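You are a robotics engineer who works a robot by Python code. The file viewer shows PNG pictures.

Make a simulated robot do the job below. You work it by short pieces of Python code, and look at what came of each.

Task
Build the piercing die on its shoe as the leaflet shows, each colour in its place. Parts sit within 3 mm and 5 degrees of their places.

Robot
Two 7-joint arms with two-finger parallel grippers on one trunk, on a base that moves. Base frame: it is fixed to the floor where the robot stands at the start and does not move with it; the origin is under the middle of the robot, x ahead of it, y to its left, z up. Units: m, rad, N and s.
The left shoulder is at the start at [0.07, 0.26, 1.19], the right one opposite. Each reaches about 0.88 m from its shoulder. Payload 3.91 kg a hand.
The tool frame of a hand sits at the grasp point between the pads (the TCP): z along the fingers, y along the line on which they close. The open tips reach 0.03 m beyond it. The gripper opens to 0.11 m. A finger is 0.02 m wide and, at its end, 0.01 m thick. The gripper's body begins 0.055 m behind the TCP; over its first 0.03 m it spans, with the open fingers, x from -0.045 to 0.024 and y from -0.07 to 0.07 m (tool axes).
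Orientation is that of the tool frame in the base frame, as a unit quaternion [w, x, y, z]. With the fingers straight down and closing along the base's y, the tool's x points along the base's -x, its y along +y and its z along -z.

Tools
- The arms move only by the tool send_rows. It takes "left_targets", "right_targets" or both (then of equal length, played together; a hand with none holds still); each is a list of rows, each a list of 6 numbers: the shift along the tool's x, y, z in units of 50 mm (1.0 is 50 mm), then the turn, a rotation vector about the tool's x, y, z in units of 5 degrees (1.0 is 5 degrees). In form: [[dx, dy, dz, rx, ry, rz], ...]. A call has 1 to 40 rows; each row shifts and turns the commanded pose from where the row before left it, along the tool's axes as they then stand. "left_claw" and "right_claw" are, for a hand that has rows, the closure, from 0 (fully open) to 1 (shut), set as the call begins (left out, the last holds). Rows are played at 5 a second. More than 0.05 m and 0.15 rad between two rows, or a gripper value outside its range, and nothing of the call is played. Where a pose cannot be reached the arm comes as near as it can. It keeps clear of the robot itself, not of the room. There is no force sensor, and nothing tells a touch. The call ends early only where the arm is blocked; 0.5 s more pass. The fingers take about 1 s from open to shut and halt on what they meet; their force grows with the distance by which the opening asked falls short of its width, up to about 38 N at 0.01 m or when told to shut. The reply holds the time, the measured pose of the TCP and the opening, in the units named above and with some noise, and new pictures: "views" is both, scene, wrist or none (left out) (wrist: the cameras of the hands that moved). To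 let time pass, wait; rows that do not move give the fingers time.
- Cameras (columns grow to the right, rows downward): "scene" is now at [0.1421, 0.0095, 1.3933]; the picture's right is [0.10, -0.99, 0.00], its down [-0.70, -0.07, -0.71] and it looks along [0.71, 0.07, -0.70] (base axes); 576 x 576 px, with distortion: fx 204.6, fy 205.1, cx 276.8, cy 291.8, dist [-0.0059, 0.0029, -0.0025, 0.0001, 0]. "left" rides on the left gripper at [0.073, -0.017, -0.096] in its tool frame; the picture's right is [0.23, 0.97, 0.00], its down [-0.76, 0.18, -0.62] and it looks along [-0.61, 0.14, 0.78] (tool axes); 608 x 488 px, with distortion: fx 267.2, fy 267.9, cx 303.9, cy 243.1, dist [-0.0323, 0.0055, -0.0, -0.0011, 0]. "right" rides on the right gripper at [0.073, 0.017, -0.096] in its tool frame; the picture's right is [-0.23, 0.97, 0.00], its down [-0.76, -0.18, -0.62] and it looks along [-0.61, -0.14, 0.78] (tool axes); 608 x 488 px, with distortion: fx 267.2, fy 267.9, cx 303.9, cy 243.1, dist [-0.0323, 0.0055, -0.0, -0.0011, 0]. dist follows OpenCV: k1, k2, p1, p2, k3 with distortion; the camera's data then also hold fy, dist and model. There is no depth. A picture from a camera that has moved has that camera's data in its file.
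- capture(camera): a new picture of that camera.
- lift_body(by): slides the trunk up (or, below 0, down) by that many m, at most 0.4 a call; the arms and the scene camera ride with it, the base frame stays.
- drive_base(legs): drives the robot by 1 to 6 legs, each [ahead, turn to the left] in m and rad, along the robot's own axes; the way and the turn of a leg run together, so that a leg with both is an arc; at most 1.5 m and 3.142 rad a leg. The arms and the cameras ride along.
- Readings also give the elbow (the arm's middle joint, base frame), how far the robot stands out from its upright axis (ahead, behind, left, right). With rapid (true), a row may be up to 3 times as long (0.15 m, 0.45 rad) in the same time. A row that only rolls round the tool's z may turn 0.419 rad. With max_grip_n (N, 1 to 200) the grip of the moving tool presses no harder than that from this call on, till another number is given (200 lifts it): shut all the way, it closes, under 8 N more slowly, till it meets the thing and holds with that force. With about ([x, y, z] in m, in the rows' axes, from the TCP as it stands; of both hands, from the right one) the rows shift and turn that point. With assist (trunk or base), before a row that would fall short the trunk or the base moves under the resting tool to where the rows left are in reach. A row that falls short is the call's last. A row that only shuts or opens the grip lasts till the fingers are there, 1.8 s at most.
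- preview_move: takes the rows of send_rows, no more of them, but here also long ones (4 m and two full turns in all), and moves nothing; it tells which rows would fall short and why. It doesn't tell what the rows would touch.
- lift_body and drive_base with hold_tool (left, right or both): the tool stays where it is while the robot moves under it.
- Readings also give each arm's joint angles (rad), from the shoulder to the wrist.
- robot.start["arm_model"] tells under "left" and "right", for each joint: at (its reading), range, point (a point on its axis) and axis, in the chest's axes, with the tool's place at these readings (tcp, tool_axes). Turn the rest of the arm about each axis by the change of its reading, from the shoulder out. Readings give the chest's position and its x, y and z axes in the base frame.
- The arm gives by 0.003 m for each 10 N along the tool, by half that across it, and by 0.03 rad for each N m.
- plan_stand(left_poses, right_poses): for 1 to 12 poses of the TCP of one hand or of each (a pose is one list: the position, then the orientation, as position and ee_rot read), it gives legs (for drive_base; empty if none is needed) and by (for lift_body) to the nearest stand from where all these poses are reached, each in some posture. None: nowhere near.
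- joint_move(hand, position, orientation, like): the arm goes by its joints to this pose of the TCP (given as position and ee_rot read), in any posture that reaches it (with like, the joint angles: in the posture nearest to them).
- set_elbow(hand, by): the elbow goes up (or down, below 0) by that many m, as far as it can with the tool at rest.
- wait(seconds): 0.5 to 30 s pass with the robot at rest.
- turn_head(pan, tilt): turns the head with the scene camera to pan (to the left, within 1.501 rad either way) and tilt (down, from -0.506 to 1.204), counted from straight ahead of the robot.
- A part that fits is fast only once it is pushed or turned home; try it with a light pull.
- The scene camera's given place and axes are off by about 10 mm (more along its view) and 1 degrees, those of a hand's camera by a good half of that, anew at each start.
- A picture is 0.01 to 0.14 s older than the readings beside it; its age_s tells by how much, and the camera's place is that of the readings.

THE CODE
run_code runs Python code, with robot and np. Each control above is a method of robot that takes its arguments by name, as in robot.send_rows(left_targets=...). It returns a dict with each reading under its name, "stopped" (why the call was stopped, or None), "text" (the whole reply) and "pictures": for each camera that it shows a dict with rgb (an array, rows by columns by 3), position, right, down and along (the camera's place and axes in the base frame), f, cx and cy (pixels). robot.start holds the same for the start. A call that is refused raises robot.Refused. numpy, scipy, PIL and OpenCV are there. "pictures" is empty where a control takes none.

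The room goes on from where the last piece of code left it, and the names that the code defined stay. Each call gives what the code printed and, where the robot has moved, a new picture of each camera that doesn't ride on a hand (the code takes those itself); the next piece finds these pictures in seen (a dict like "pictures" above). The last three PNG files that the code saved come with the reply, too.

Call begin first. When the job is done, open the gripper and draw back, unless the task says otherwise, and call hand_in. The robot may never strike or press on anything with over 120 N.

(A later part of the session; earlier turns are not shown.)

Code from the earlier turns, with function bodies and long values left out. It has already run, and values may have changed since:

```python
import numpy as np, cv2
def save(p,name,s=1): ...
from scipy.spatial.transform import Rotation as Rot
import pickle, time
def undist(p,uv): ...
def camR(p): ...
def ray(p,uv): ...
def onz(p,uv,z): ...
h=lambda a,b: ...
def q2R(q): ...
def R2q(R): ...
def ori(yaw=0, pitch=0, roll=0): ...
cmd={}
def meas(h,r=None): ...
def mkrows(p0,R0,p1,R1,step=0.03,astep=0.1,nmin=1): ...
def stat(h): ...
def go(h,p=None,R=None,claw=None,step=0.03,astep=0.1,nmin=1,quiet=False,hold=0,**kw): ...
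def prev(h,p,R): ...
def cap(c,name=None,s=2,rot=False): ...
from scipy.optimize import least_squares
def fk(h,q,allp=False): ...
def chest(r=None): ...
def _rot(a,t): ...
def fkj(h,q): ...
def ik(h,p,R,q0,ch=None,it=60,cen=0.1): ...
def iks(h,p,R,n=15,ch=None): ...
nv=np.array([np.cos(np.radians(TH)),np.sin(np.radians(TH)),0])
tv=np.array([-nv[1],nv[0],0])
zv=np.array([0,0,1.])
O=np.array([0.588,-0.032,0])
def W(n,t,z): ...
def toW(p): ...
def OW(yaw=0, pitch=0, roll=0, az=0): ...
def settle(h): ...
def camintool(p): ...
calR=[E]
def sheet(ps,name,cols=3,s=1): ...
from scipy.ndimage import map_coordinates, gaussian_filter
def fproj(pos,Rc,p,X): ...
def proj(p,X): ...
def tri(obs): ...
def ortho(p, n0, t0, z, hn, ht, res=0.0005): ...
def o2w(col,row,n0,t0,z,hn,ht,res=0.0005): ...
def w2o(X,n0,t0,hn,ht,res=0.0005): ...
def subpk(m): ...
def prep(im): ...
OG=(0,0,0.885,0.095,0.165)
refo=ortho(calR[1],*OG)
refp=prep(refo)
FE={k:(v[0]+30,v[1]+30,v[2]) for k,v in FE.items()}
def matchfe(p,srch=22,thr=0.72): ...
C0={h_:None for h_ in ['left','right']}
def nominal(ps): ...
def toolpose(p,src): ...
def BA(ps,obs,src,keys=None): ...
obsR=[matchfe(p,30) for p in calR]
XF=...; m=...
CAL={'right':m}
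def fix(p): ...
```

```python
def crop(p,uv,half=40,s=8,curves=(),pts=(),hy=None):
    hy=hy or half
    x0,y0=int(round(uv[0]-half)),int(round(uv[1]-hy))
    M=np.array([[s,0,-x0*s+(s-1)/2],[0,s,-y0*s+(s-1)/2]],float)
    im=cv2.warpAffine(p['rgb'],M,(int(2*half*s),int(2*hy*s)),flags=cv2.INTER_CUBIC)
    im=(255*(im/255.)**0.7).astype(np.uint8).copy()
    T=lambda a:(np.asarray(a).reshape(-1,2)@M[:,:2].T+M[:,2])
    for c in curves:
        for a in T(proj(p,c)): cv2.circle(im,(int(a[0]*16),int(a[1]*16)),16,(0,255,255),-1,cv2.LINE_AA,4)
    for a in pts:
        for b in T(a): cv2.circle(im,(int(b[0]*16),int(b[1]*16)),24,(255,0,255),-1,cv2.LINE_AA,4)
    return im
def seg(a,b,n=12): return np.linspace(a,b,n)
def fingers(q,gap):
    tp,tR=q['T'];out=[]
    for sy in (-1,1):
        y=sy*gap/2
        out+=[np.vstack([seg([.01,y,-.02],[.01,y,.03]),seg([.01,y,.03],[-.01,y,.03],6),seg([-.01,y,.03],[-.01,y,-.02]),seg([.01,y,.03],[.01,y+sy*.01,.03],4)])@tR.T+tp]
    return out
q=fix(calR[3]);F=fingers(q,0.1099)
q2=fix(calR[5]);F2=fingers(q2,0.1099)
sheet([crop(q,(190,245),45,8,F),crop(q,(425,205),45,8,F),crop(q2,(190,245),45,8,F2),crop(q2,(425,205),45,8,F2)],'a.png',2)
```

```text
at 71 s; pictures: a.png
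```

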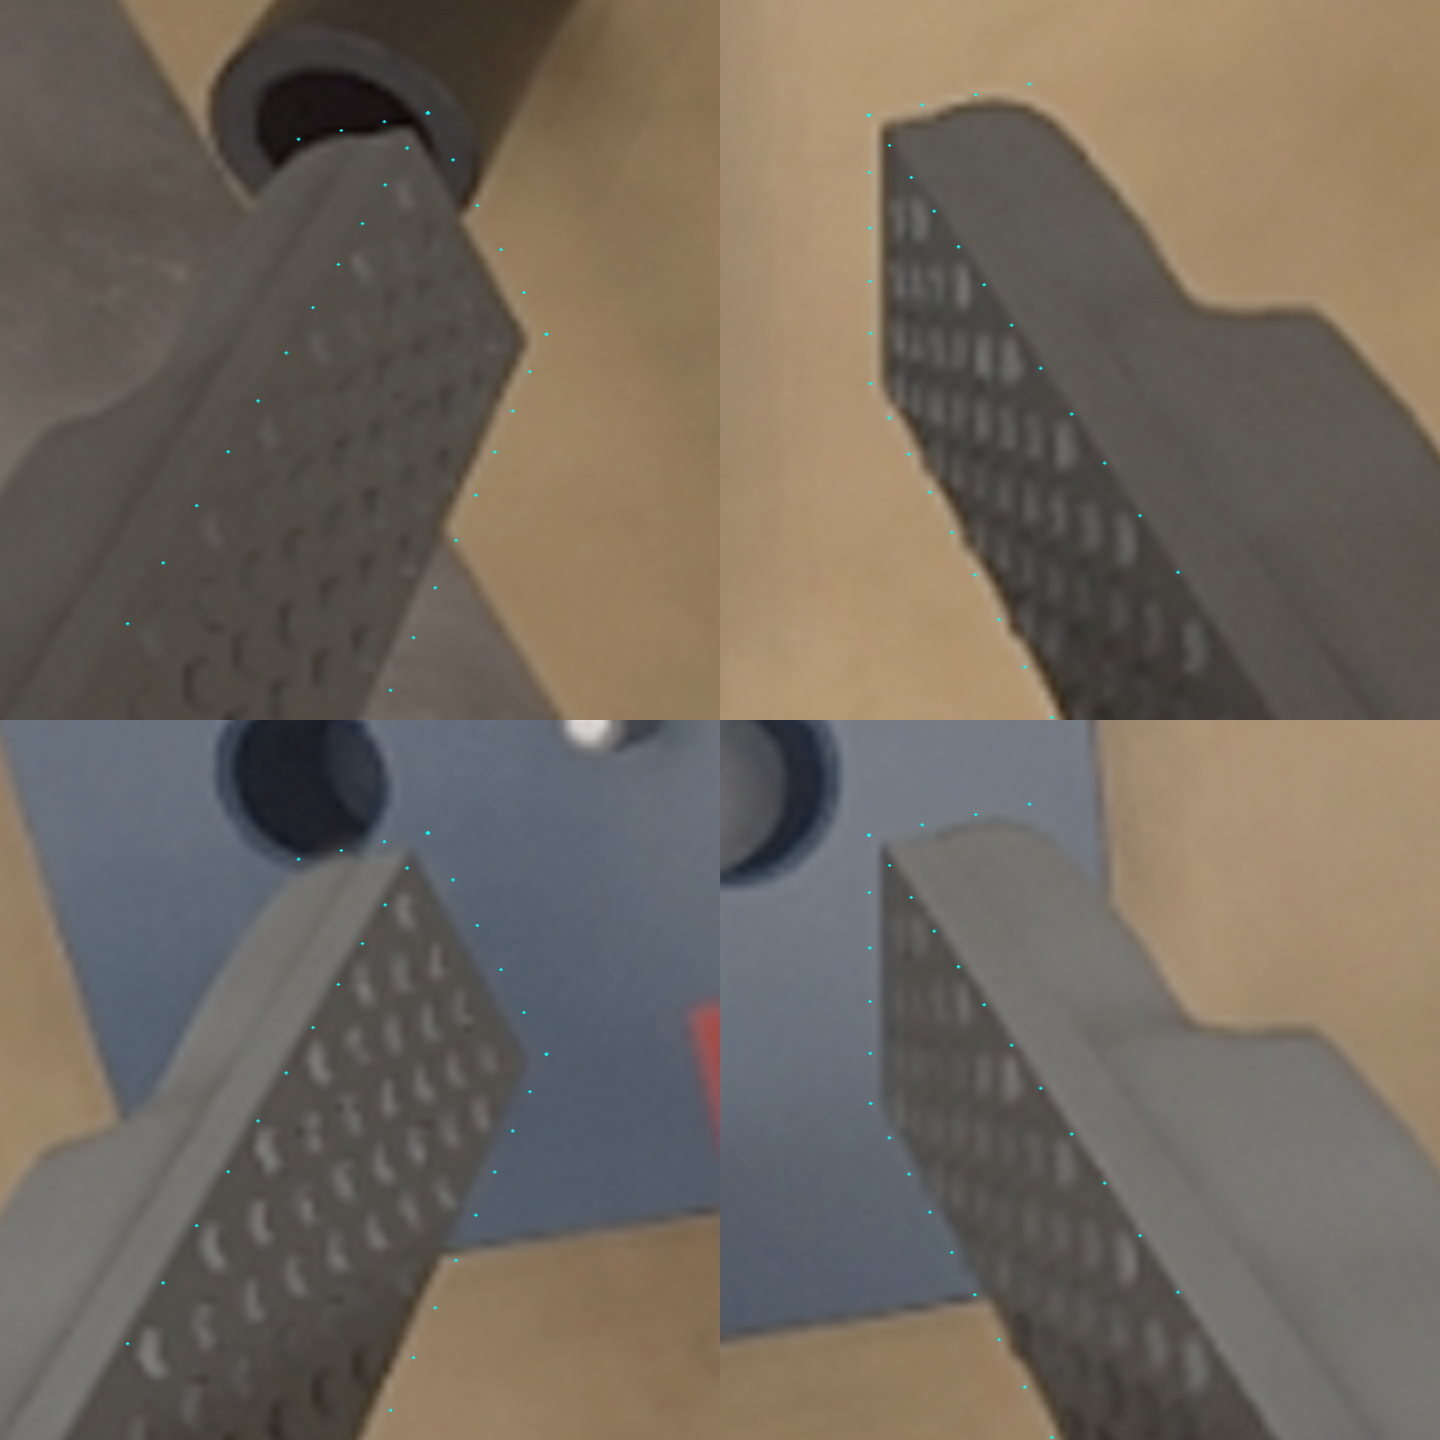

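```python
go('right',W(-0.02,-0.1,1.05),OW())
go('right',W(-0.02,-0.31,1.02),OW());settle('right');TR1=cap('right','b.png',2)
calL=[]
go('left',W(-0.02,0.1,1.08),OW())
for (n,t,z,yaw,pit,rol) in [(-0.02,0.0,1.06,0,0,0),(0,0.03,1.04,-45,0,0),(0,0.0,1.03,-90,0,0),(0.0,0.04,1.0,-90,15,0),(-0.03,0.03,1.03,0,25,0),(0,0.03,1.04,45,0,0),(0,0.03,1.03,90,0,0),(0.0,0.06,1.02,120,0,-15),(0.02,0.06,1.03,20,-12,-15),(-0.02,0.02,1.0,0,0,0),(-0.02,0.04,0.975,0,0,0)]:
    p,R=W(n,t,z),OW(yaw,pit,rol)
    r=robot.preview_move(left_targets=mkrows(*cmd['left'],p,R,0.045,0.14))
    if 'every' not in r['text']: print('skip',r['text']);continue
    go('left',p,R);settle('left');calL.append(cap('left'))
sheet(calL,'a.png')
```

```text
[right] t=72.0 p=[ 0.5982 -0.1345  1.0502] err_mm=[-2.2 -1.3  0.2] rot_err_deg=[-0.32 -0.17  0.  ] gap=0.1099 stopped=None
[right] t=74.2 p=[ 0.6676 -0.3324  1.0214] err_mm=[1.3 0.2 1.4] rot_err_deg=[-0.34 -0.05  0.  ] gap=0.1099 stopped=None
[left] t=76.5 p=[0.5396 0.0554 1.0825] err_mm=[ 2.  -1.3  2.5] rot_err_deg=[-0.09 -0.13  0.12] gap=0.1099 stopped=None
[left] t=77.8 p=[ 0.57   -0.0367  1.0619] err_mm=[1.  1.6 1.9] rot_err_deg=[-0.09 -0.13  0.12] gap=0.1099 stopped=None
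[left] t=80.3 p=[ 0.5778 -0.0034  1.0409] err_mm=[-0.8  0.1  0.9] rot_err_deg=[-0.06  0.25 -0.12] gap=0.1099 stopped=None
[left] t=83.0 p=[ 0.588  -0.0315  1.0306] err_mm=[0.  0.5 0.6] rot_err_deg=[ 0.25 -0.04  0.09] gap=0.1099 stopped=None
[left] t=84.5 p=[0.575  0.0058 1.0012] err_mm=[-0.4 -0.2  1.2] rot_err_deg=[-0.32  0.14  0.12] gap=0.1099 stopped=None
[left] t=88.7 p=[ 0.5512 -0.0133  1.0309] err_mm=[ 1.1 -0.4  0.9] rot_err_deg=[ 0.12 -0.04  0.36] gap=0.1099 stopped=None
[left] t=91.4 p=[ 0.5787 -0.0036  1.0412] err_mm=[ 0.1 -0.1  1.2] rot_err_deg=[-0.2  -0.12 -0.12] gap=0.1099 stopped=None
[left] t=94.0 p=[ 0.5778 -0.0033  1.0295] err_mm=[-0.8  0.2 -0.5] rot_err_deg=[ 0.09 -0.07 -0.  ] gap=0.1099 stopped=None
[left] t=96.3 p=[0.5696 0.0245 1.0191] err_mm=[ 0.4 -0.5 -0.9] rot_err_deg=[-0.12  0.22 -0.03] gap=0.1099 stopped=None
[left] t=100.6 p=[0.5881 0.0308 1.0305] err_mm=[-0.  -0.4  0.5] rot_err_deg=[-0.19 -0.01  0.08] gap=0.1099 stopped=None
[left] t=102.9 p=[ 0.5638 -0.0192  0.9986] err_mm=[ 1.1  0.1 -1.4] rot_err_deg=[ 0.13 -0.09  0.12] gap=0.1099 stopped=None
[left] t=104.2 p=[ 0.5564 -0.0021  0.9748] err_mm=[-0.1 -1.8 -0.2] rot_err_deg=[0.11 0.02 0.12] gap=0.1099 stopped=None
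at 105 s; pictures: scene, b.png, a.png
```

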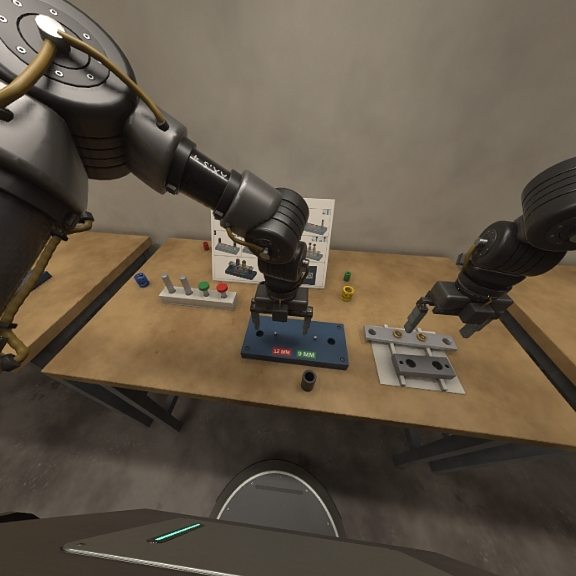

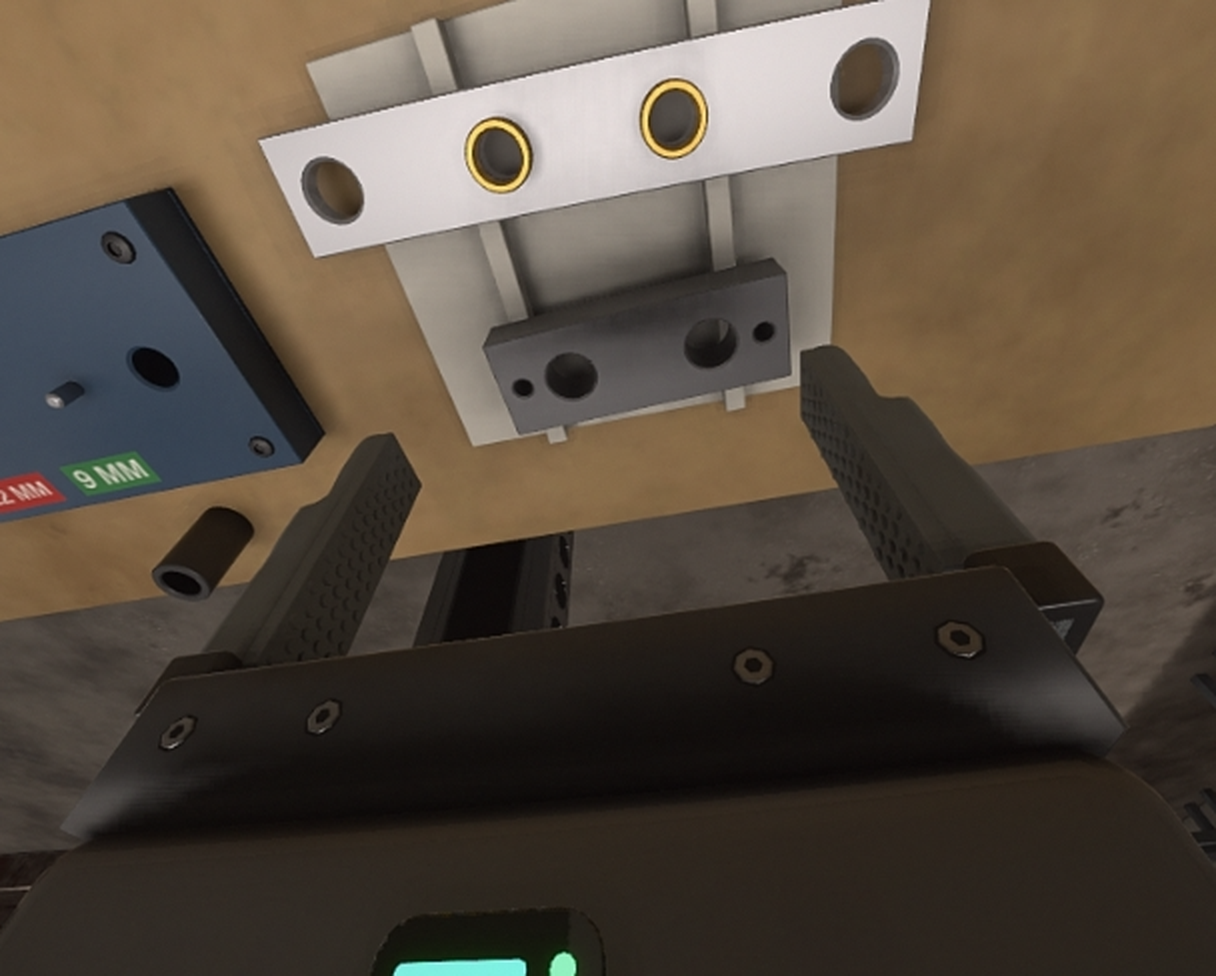

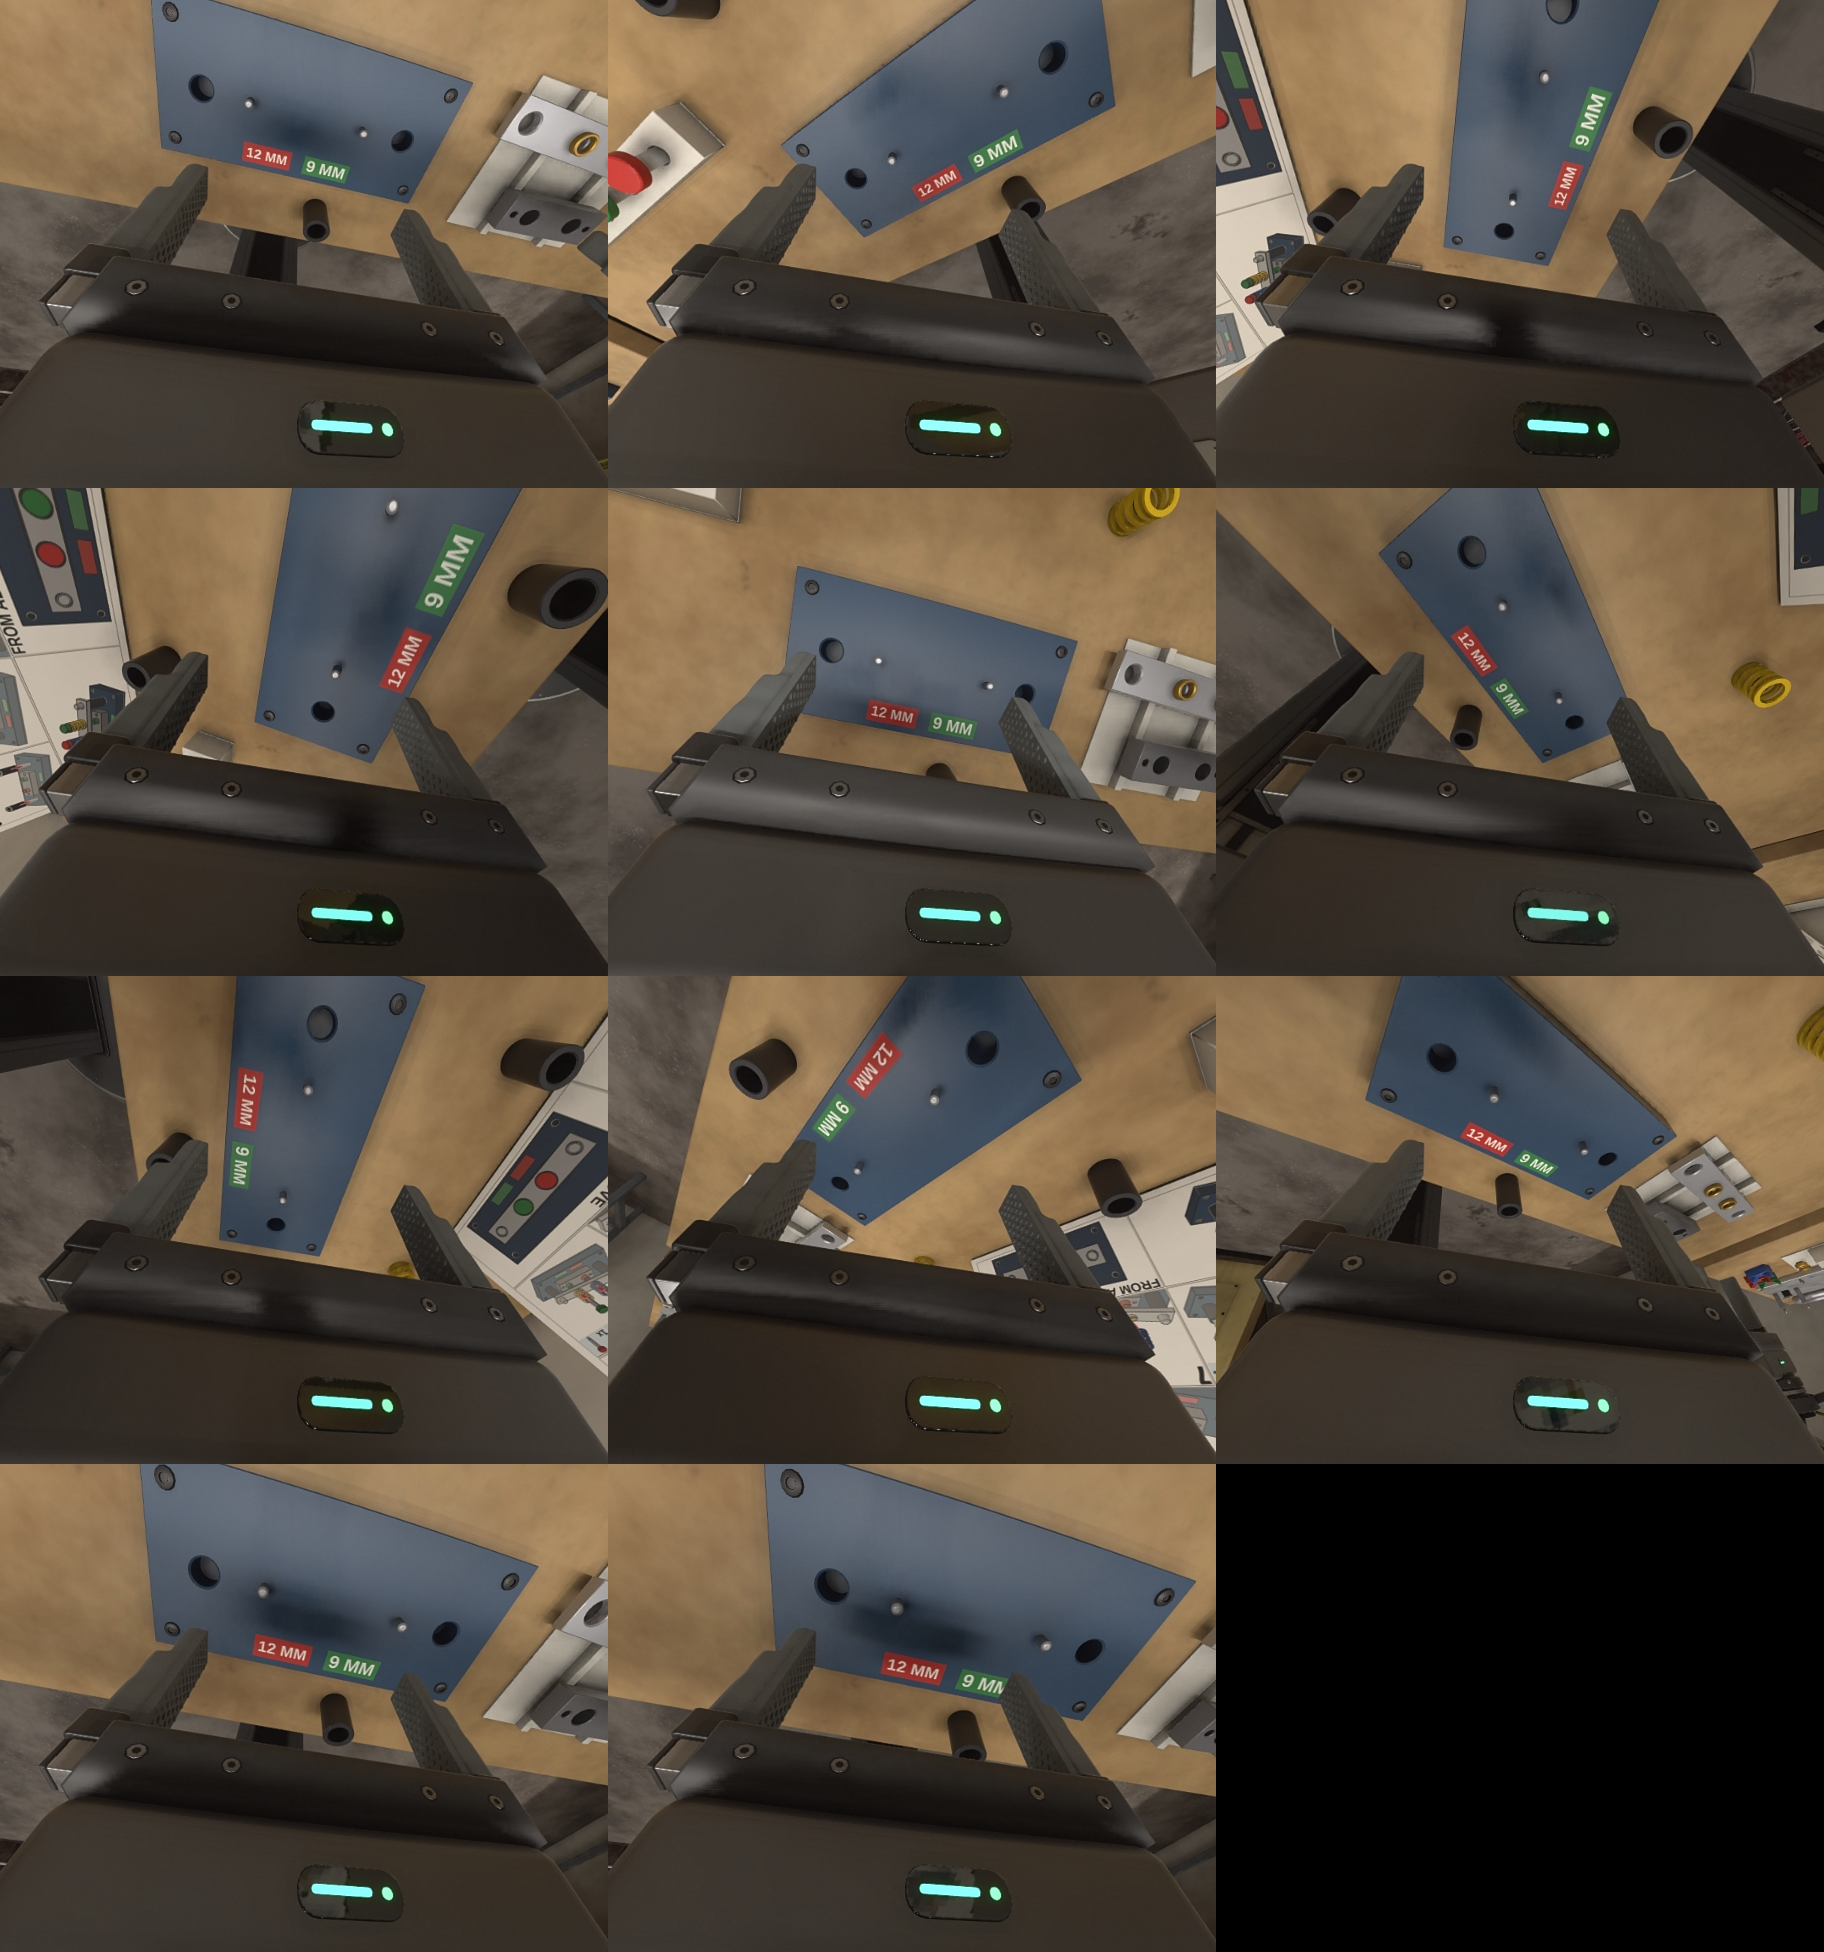

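```python
C0['left']=nominal(calL);print(C0['left'])
obsL=[matchfe(p,30) for p in calL];print([len(o) for o in obsL])
for src in ['read','cmd','cam']:
    m,XF2=BA(calL,obsL,src)
CAL['left']=m
q=fix(calL[6]);F=fingers(q,0.1099)
q2=fix(calL[4]);F2=fingers(q2,0.1099)
sheet([crop(q,(190,195),45,8,F),crop(q,(420,240),45,8,F),crop(q2,(190,195),45,8,F2),crop(q2,(420,240),45,8,F2)],'a.png',2)
```

```text
(array([ 0.0726, -0.0178, -0.0948]), array([[ 0.2269, -0.7614, -0.6073],
       [ 0.9739,  0.1767,  0.1424],
       [-0.0012, -0.6238,  0.7816]]))
[11, 12, 9, 9, 7, 9, 7, 6, 9, 9, 6]
read mount mm [-2.4449 -2.6793 -9.1906] deg [-0.2879  0.9776 -0.2779] rms 0.5339600909466581 med 0.2769960312255364
cmd mount mm [  2.6748  -0.9684 -10.28  ] deg [-0.1459  0.3384  0.6414] rms 0.4770414050708059 med 0.2704121469211316
cam mount mm [ 2.5856 -3.8536 -8.6524] deg [-0.5028  0.1671  0.1565] rms 0.41669599750123826 med 0.17509878660580114
at 105 s; pictures: a.png
```

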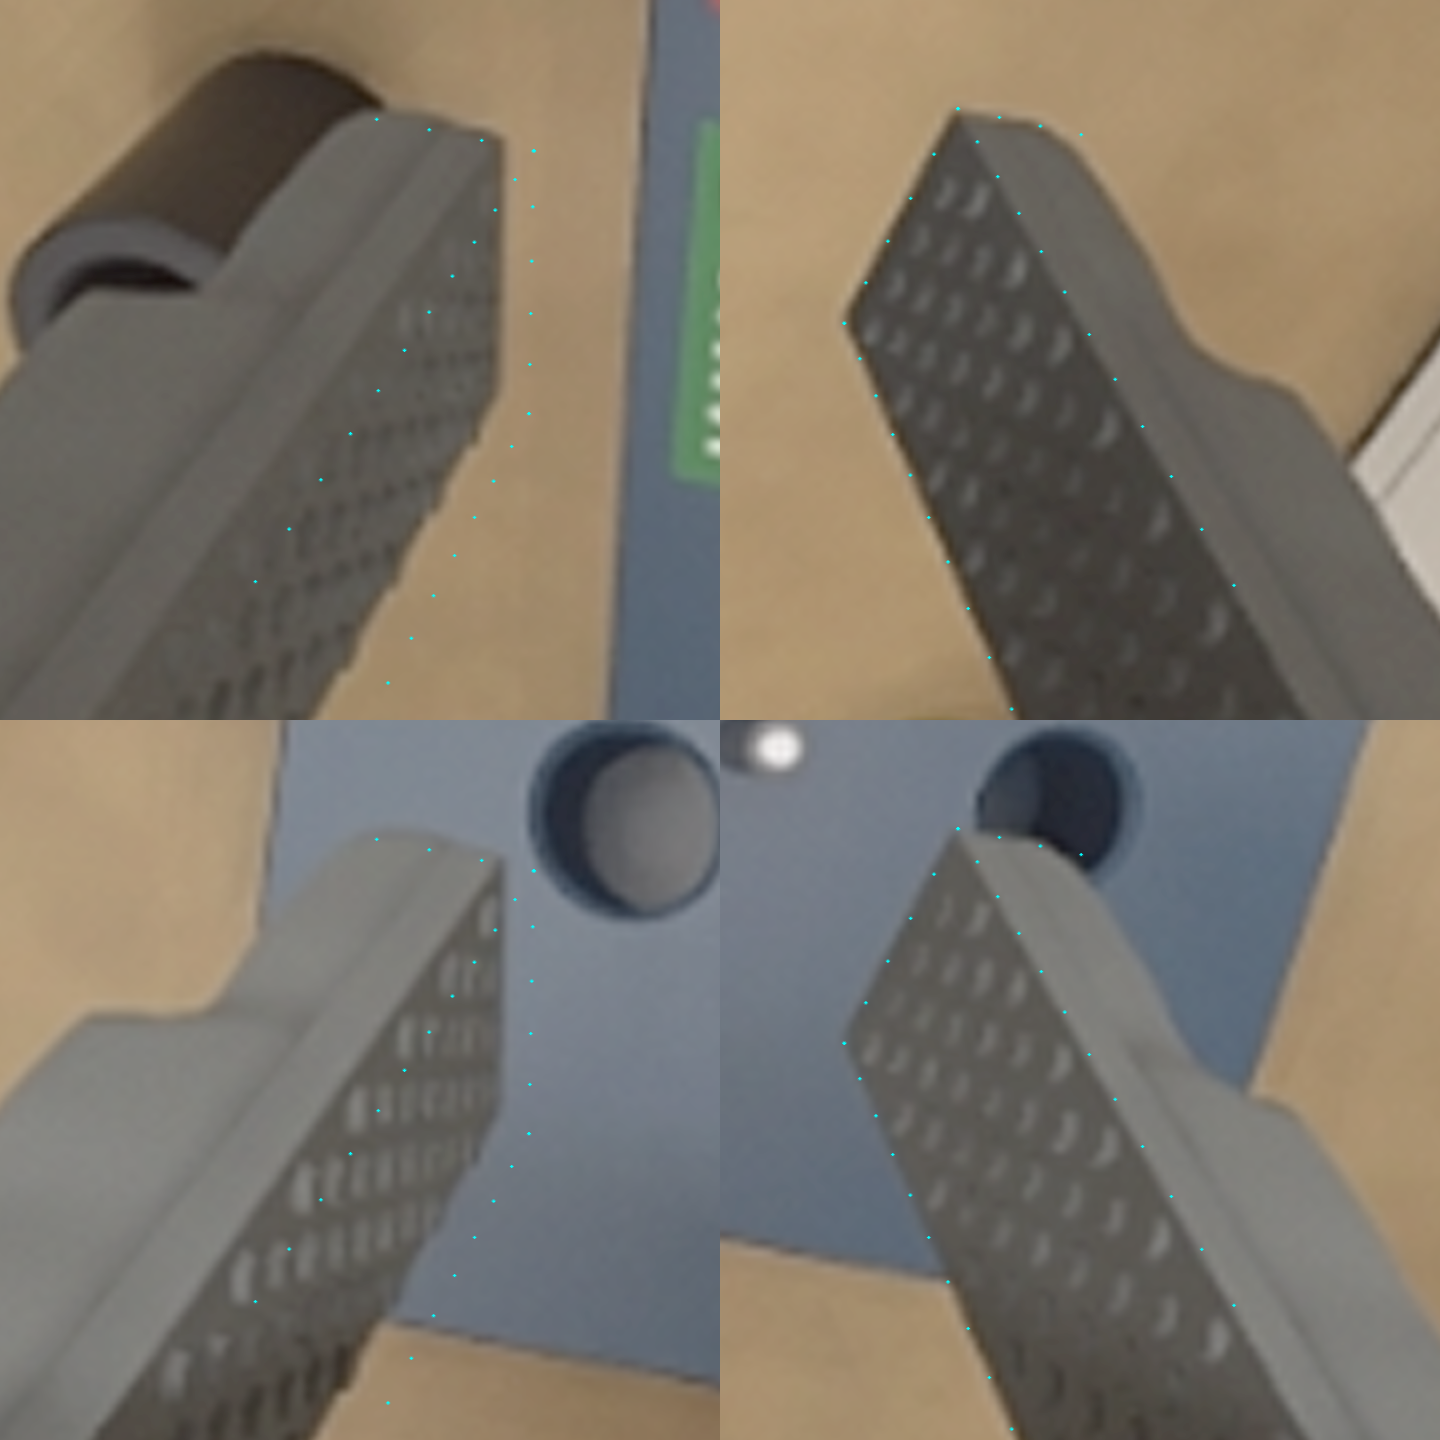

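```python
FC={'right':{(1,-1):(196.06,215.8),(-1,-1):(210.56,242.06),(1,1):(399.8,175.2),(-1,1):(399.8,207.7)},
    'left':{(1,-1):(207.4,166.8),(-1,-1):(206.8,199.2),(1,1):(404.2,208.3),(-1,1):(390.2,234.8)}}
allp=calR+calL;allo=obsR+obsL;keys=sorted(FE);X0=np.array([XF[k] for k in keys]);N=len(allp)
SRC=[[toolpose(p,s) for s in ['read','cam','cmd']] for p in allp]
lg=lambda R:cv2.Rodrigues(R)[0].ravel()
ex=lambda v:cv2.Rodrigues(np.asarray(v,float))[0]
def unpack(x):
    return {'right':x[:6],'left':x[6:12]},x[12:15],{'right':x[15:21],'left':x[21:27]},X0+x[27:27+X0.size].reshape(-1,3),x[27+X0.size:].reshape(N,6)
def f(x,detail=False):
    M,fg,cb,X,D=unpack(x);res=[];det=[]
    for i,(p,o) in enumerate(zip(allp,allo)):
        hh=p['cam'];c,Rc=C0[hh];m=M[hh]
        tp=SRC[i][1][0]+D[i,:3];tR=ex(D[i,3:])@SRC[i][1][1]
        idx=[j for j,k in enumerate(keys) if k in o]
        sg=np.array([0.12 if keys[j][:2] in('re','gr') else 0.3 for j in idx])[:,None]
        e=fproj(tp+tR@(c+m[:3]),tR@ex(m[3:])@Rc,p,X[idx])-np.array([o[keys[j]] for j in idx])
        res.append((e/sg).ravel());d=[]
        for s in range(3):
            a=SRC[i][s][0]-tp;b=lg(SRC[i][s][1]@tR.T)
            if s==2: a=a-cb[hh][:3];b=b-cb[hh][3:]
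            res+= [a/0.0007,b/0.002];d.append(np.r_[a*1000,np.degrees(b)])
        det.append(d)
    for hh in FC:
        c,Rc=C0[hh];m=M[hh];p=calR[0] if hh=='right' else calL[0]
        for (sx,sy),uv in FC[hh].items():
            res.append((fproj(c+m[:3],ex(m[3:])@Rc,p,[sx*(0.01+fg[0]),sy*(0.055+fg[1]),0.03+fg[2]])-uv)/0.35)
        res+=[m[:3]/0.006,m[3:]/0.01,cb[hh][:3]/0.001,cb[hh][3:]/0.002]
    res.append(fg/0.0005)
    if detail: return np.array(det)
    return np.concatenate(res)
t0=time.time()
s=least_squares(f,np.zeros(27+X0.size+6*N),x_scale=0.001,max_nfev=8,loss='soft_l1',f_scale=2)
M,fg,cb,X,D=unpack(s.x);print(time.time()-t0,s.cost)
for hh in M: print(hh,M[hh][:3]*1000,np.degrees(M[hh][3:]),'cmd bias',cb[hh][:3]*1000,np.degrees(cb[hh][3:]))
print('finger',fg*1000,s.fun[-63:-55],s.fun[-43:-35])
det=f(s.x,True);print(np.sqrt((det**2).mean(0)))
cov=np.linalg.inv(s.jac.T@s.jac);print(np.sqrt(np.diag(cov))[:12]*1000)
for k,x in zip(keys,X): print(k,(toW(x)*1000).round(1))
CAL.update({k:v.copy() for k,v in M.items()});XF=dict(zip(keys,X))
```

```text
16.409693241119385 596.3831622008254
right [2.7075 4.0756 0.3067] [-0.0407  0.0594 -0.0955] cmd bias [0.2457 0.1869 0.0755] [0.0091 0.0017 0.0018]
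left [ 2.4012 -1.3063 -5.9999] [-0.0088  0.0042  0.0167] cmd bias [-0.0706 -0.256  -0.1929] [ 0.0017 -0.0037 -0.0035]
finger [-0.2184  0.0159  0.7791] [-0.2317 -1.3907  0.029  -2.136  -1.5339  1.1083 -0.2283 -0.2849] [ 5.8257  1.7781  7.2683  3.3759  0.7977 -1.3228  1.7585  0.0194]
[[0.7313 0.9897 0.6982 0.0771 0.0654 0.0881]
 [0.7796 0.449  0.4151 0.005  0.0071 0.0064]
 [0.8628 0.7666 0.7983 0.1689 0.1371 0.123 ]]
[0.372  0.3304 0.6796 1.2211 1.2828 1.9684 0.4051 0.3242 0.7108 1.2077 1.4005 2.0065]
b1 [ 47.  125.8 887.7]
b2 [  44.1 -125.5  886. ]
b3 [-53.3 127.  887.5]
b4 [ -56.3 -123.3  888.1]
c1 [ 61.2 140.9 885.1]
c3 [-68.1 141.1 885.7]
c4 [ -70.9 -138.6  886.7]
gr1 [-52.3 -17.8 888.8]
gr2 [-52.7 -44.4 888.8]
hL [ -3.3 101.1 886.8]
hR [ -6.2 -99.5 885.6]
red1 [-51.5  46.4 888.9]
red2 [-51.9  19.3 888.9]
at 105 s; pictures: none, as the robot has not moved
```

```python
def lg(R):
    v=np.array([R[2,1]-R[1,2],R[0,2]-R[2,0],R[1,0]-R[0,1]])/2;s_=np.linalg.norm(v)
    return v if s_<1e-9 else v/s_*np.arctan2(s_,(np.trace(R)-1)/2)
def ex(v):
    v=np.asarray(v,float);t=np.linalg.norm(v)
    return np.eye(3) if t==0 else _rot(v/t,t)
t0=time.time()
s=least_squares(f,s.x,x_scale=0.001,max_nfev=10)
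M,fg,cb,X,D=unpack(s.x);print(time.time()-t0,s.cost,s.status)
for hh in M: print(hh,M[hh][:3]*1000,np.degrees(M[hh][3:]),'cmd bias',cb[hh][:3]*1000,np.degrees(cb[hh][3:]))
print('finger',fg*1000,s.fun[-43:-35],s.fun[-23:-15])
det=f(s.x,True);print(np.sqrt((det**2).mean(0)))
cov=np.linalg.inv(s.jac.T@s.jac);print(np.sqrt(np.diag(cov))[:12]*1000)
for k,x in zip(keys,X): print(k,(toW(x)*1000).round(1))
CAL.update({k:v.copy() for k,v in M.items()});XF=dict(zip(keys,X))
```

```text
9.787719011306763 157.09781134614073 2
right [ 1.9751  4.4432 -1.1153] [ 0.0256  0.329  -0.4514] cmd bias [0.7166 0.379  0.1929] [0.1474 0.0194 0.031 ]
left [ 1.097  -2.2212 -8.6285] [-0.2322  0.4675 -0.027 ] cmd bias [-0.3812 -0.211  -0.3478] [ 0.0364 -0.0435 -0.0586]
finger [-0.337   0.5703 -0.1597] [-0.4258  0.0818  0.3022  1.2577  0.171  -0.5716  0.6644 -0.1221] [ 0.22    0.2365  0.6069 -0.3583 -0.7119  0.1941 -0.3509 -0.6843]
[[0.5789 0.6798 0.5278 0.0698 0.0517 0.0487]
 [0.6244 0.633  0.4759 0.0526 0.0487 0.0555]
 [0.5474 0.5123 0.5974 0.0841 0.0935 0.0813]]
[0.3015 0.2382 0.549  0.971  0.9976 1.295  0.3092 0.2461 0.5657 0.9752 1.0528 1.2989]
b1 [ 47.  125.4 889.3]
b2 [  44.9 -124.4  889.9]
b3 [-52.9 126.2 889.3]
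b4 [ -55.3 -123.5  889.7]
c1 [ 61.1 139.  888.3]
c3 [-67.3 139.9 888.1]
c4 [ -69.9 -138.8  888.3]
gr1 [-52.1 -18.4 889.6]
gr2 [-52.4 -45.  889.7]
hL [ -3.4 100.9 887.6]
hR [ -5.3 -99.4 887.4]
red1 [-51.6  45.9 889.7]
red2 [-51.9  18.8 889.7]
at 105 s; pictures: none, as the robot has not moved
```

```python
CB={k:v.copy() for k,v in cb.items()}
def setpose(p,tp,tR):
    c,Rc=C0[p['cam']];m=CAL[p['cam']];q=dict(p);R=tR@ex(m[3:])@Rc
    q['position']=tp+tR@(c+m[:3]);q['right'],q['down'],q['along']=R.T;q['fixed']=True;q['T']=(tp,tR);return q
def fix(p,usecmd=True):
    if p.get('fixed'): return p
    S=[toolpose(p,s) for s in ['read','cam']]
    if usecmd and np.linalg.norm(p['cp']-S[0][0])<0.004: S.append((p['cp']-CB[p['cam']][:3],ex(-CB[p['cam']][3:])@p['cR']))
    return setpose(p,np.mean([a for a,b in S],0),Rot.from_matrix([b for a,b in S]).mean().as_matrix())
calF=[setpose(p,SRC[i][1][0]+D[i,:3],ex(D[i,3:])@SRC[i][1][1]) for i,p in enumerate(allp)]
def circ(c,r,n=48,R=np.eye(3),a0=0,a1=360):
    a=np.radians(np.linspace(a0,a1,n,endpoint=False));return np.asarray(c)+r*np.stack([np.cos(a),np.sin(a),0*a],1)@R.T
def img(p):
    if 'lin' not in p: p['lin']=cv2.GaussianBlur(np.sqrt(p['rgb'].astype(np.float32)),(0,0),0.5)
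    return p['lin']
def findedges(p,uv,nrm,sr,pol=0,thr=0.25,wv=None):
    s_=np.arange(-sr-0.5,sr+0.51,0.25);P=(uv[:,None,:]+nrm[:,None,:]*s_[None,:,None]).astype(np.float32)
    im=img(p);v=np.stack([map_coordinates(im[...,c],[P[...,1],P[...,0]],order=1,mode='nearest') for c in range(3)],-1)
    g=v[:,4:]-v[:,:-4];s_=s_[2:-2]
    if wv is not None: m=g@np.array(wv,float)
    else: m=np.linalg.norm(g,axis=-1)/1.7 if pol==0 else pol*g.mean(-1)
    m=gaussian_filter(m,(0,1.0),mode='nearest')
    k=np.clip(m.argmax(1),1,len(s_)-2);i=np.arange(len(uv));a,b,c=m[i,k-1],m[i,k],m[i,k+1]
    off=s_[k]+0.25*np.clip(0.5*(a-c)/(a-2*b+c-1e-9),-1,1)
    ok=(b>thr)&(b>=a)&(b>=c)&(uv[:,0]>3)&(uv[:,1]>3)&(uv[:,0]<im.shape[1]-4)&(uv[:,1]<im.shape[0]-4)
    return uv+nrm*off[:,None],ok
def normals(uv,closed=True):
    t=np.roll(uv,-1,0)-np.roll(uv,1,0) if closed else np.gradient(uv,axis=0)
    t/=np.linalg.norm(t,axis=1,keepdims=True)+1e-12;n=np.stack([t[:,1],-t[:,0]],1)
    if closed and ((uv-uv.mean(0))*n).sum()<0: n=-n
    return n
def fitmodel(ps,model,x0,srs=(4,2,1.5),prior=None,thr=0.25,verbose=True):
    # model(x,p) -> list of (points, closed, polarity[,mask])
    x=np.array(x0,float)
    for sr in srs:
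        E=[]
        for p in ps:
            e=[]
            for it in model(x,p):
                uv=proj(p,it[0]);nr=normals(uv,it[1])
                pol=it[2];pt,ok=findedges(p,uv,nr,sr,0 if np.ndim(pol) else pol,thr,pol if np.ndim(pol) else None)
                if len(it)>3: ok&=it[3]
                e.append((pt,nr,ok))
            E.append(e)
        Rs=[camR(p) for p in ps]
        def f(x):
            res=[((fproj(p['position'],Rc,p,it[0])-pt)*nr).sum(1)[ok] for p,Rc,e in zip(ps,Rs,E) for it,(pt,nr,ok) in zip(model(x,p),e)]
            if prior is not None: res.append(0.3*(x-np.array(x0))/np.array(prior))
            return np.concatenate(res)
        s=least_squares(f,x,loss='soft_l1' if sr>2 else 'cauchy',f_scale=0.4,x_scale=0.001);x=s.x
    if verbose: print('   n',len(s.fun),'med',np.median(np.abs(s.fun)).round(2),end=' ')
    return x
def fitcirc(ps,c,r,pol=0,prior=(1,1,1,1),**k):
    x=fitmodel(ps,lambda x,p:[(circ(x[:3],x[3]),True,pol)],np.r_[c,r],prior=prior,**k)
    print('circle',(toW(x[:3])*1000).round(2),'dia',round(x[3]*2000,2));return x
def steep(ps,X,lim=25): return [p for p in ps if (lambda d,uv:np.degrees(np.arccos(d[2]/np.linalg.norm(d)))<lim and 20<uv[0]<590 and 15<uv[1]<165)(p['position']-X,proj(p,X))]
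ims=[]
HH={}
for k in ['hL','hR']:
    ps=steep(calF,XF[k],30);print(len(ps))
    x=fitcirc(ps,np.r_[XF[k][:2],0.889],0.0115,1,srs=(1.5,1,1));HH[k]=x
    x2=fitcirc(ps,np.r_[XF[k][:2],0.887],0.0097,1,srs=(1.,1,1))
    ims+=[crop(p,proj(p,x[:3]),22,10,[circ(x[:3],x[3]),circ(x2[:3],x2[3])]) for p in ps[:4]]
DW={}
for k,t in [('dL',0.0565),('dR',-0.055)]:
    X_=W(-0.004,t,0.905);ps=steep(calF,X_,25)
    x=fitcirc(ps,X_,0.0028,-1,srs=(4,2,1.5));DW[k]=x
    ims+=[crop(p,proj(p,x[:3]),22,10,[circ(x[:3],x[3],16),circ(np.r_[x[:2],0.889],0.004,16)]) for p in ps[:4]]
sheet(ims,'a.png',4)
```

```text
10
   n 435 med 0.14 circle [ -2.92 100.42 889.47] dia 23.19
   n 313 med 0.14 circle [ -2.91 100.47 887.45] dia 20.41
9
   n 399 med 0.13 circle [ -4.88 -99.04 889.61] dia 23.23
   n 297 med 0.12 circle [ -4.89 -99.04 887.79] dia 20.29
   n 402 med 0.18 circle [ -3.42  55.74 902.54] dia 4.71
   n 372 med 0.21 circle [ -4.54 -54.03 902.43] dia 4.83
at 105 s; pictures: a.png
```

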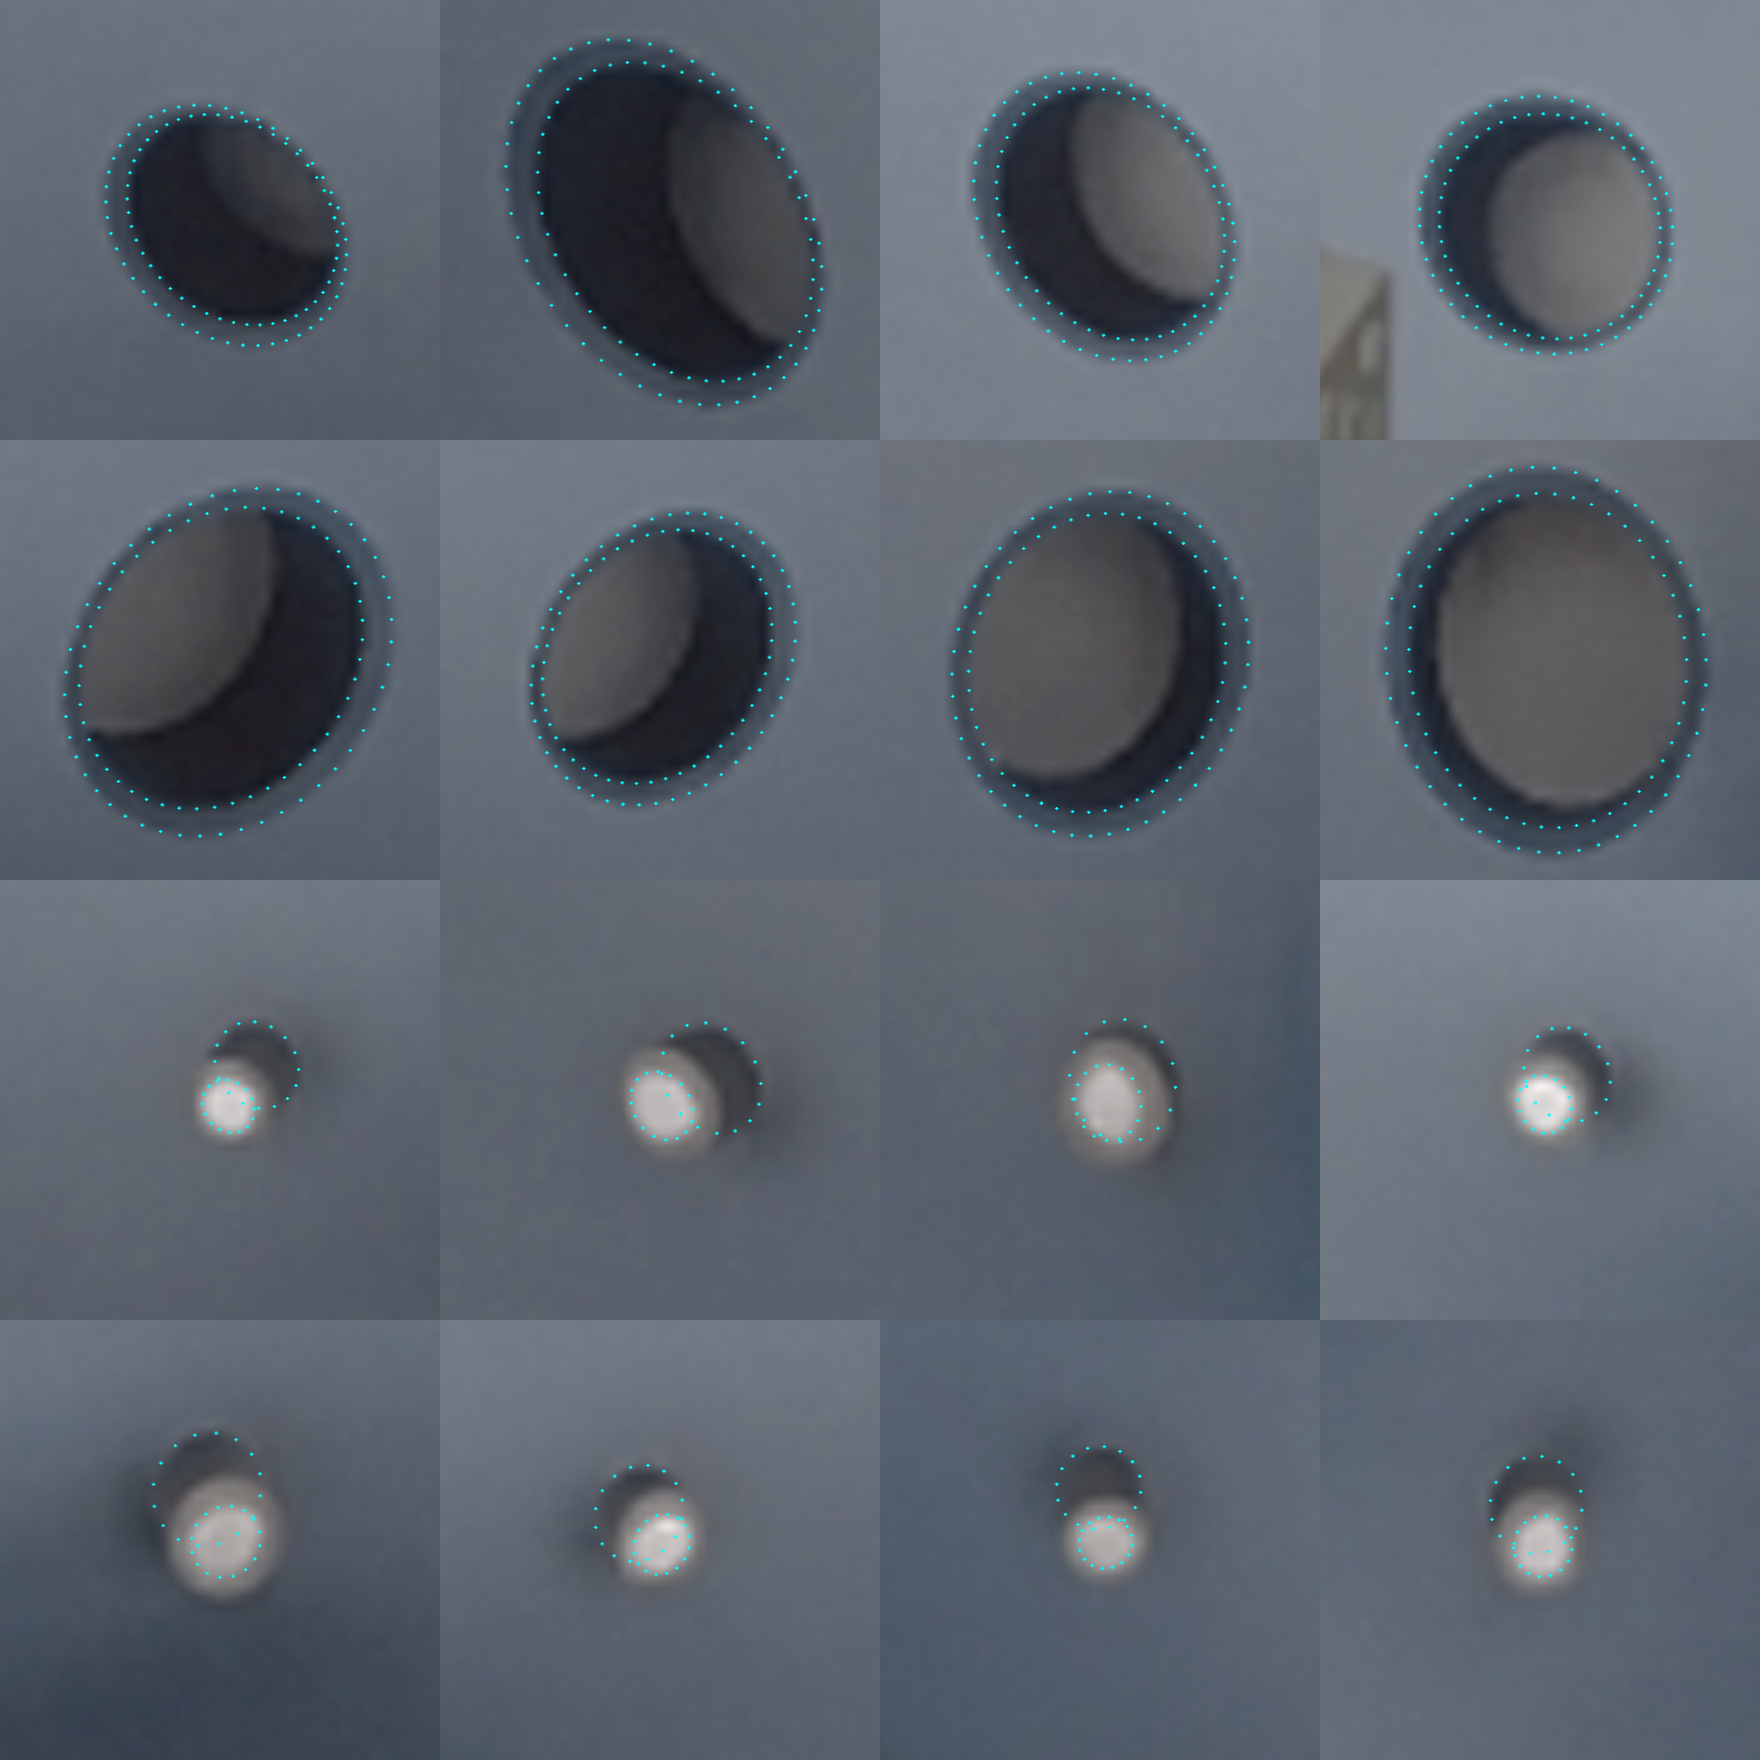

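```python
O=(HH['hL'][:3]+HH['hR'][:3]+DW['dL'][:3]+DW['dR'][:3])/4;O[2]=0
d=HH['hL'][:3]-HH['hR'][:3];TH=np.degrees(np.arctan2(-d[0],d[1]));print(O,TH)
nv=np.array([np.cos(np.radians(TH)),np.sin(np.radians(TH)),0]);tv=np.array([-nv[1],nv[0],0]);ZS=0.8895
def can(h,p,R):
    r=robot.preview_move(**{h+'_targets':mkrows(*cmd[h],np.array(p),R,0.045,0.14)[:40]})
    if 'every' not in r['text']: print('cannot:',r['text']);return False
    return True
def look(h,name=None,s=2):
    settle(h);return fix(cap(h,name,s))
def views(h,L):
    out=[]
    for a in L:
        p,R=W(*a[:3]),OW(*a[3:])
        if can(h,p,R) and go(h,p,R,quiet=True): out.append(look(h))
    return out
go('left',W(0,0.1,1.08),OW())
VK=views('left',[(0.10,0.24,1.07,0),(0.11,0.33,1.06,0),(0.16,0.33,1.06,0),(0.12,0.3,1.06,-90),(0.12,0.22,1.07,-90),(0.06,0.3,1.06,0,25)])
VT=[fix(TR1)]+views('right',[(-0.07,-0.31,1.0,0),(-0.06,-0.31,1.0,45),(-0.06,-0.32,1.0,90),(0.03,-0.31,1.0,90),(0.03,-0.31,1.0,0)])
sheet(VT+VK,'a.png')
```

```text
[ 0.584  -0.0325  0.    ] 17.736749457102057
[left] t=106.1 p=[0.5519 0.0615 1.0822] err_mm=[-1.7 -1.2  2.2] rot_err_deg=[-0.19 -0.26  0.21] gap=0.1099 stopped=None
at 135 s; pictures: scene, a.png
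```

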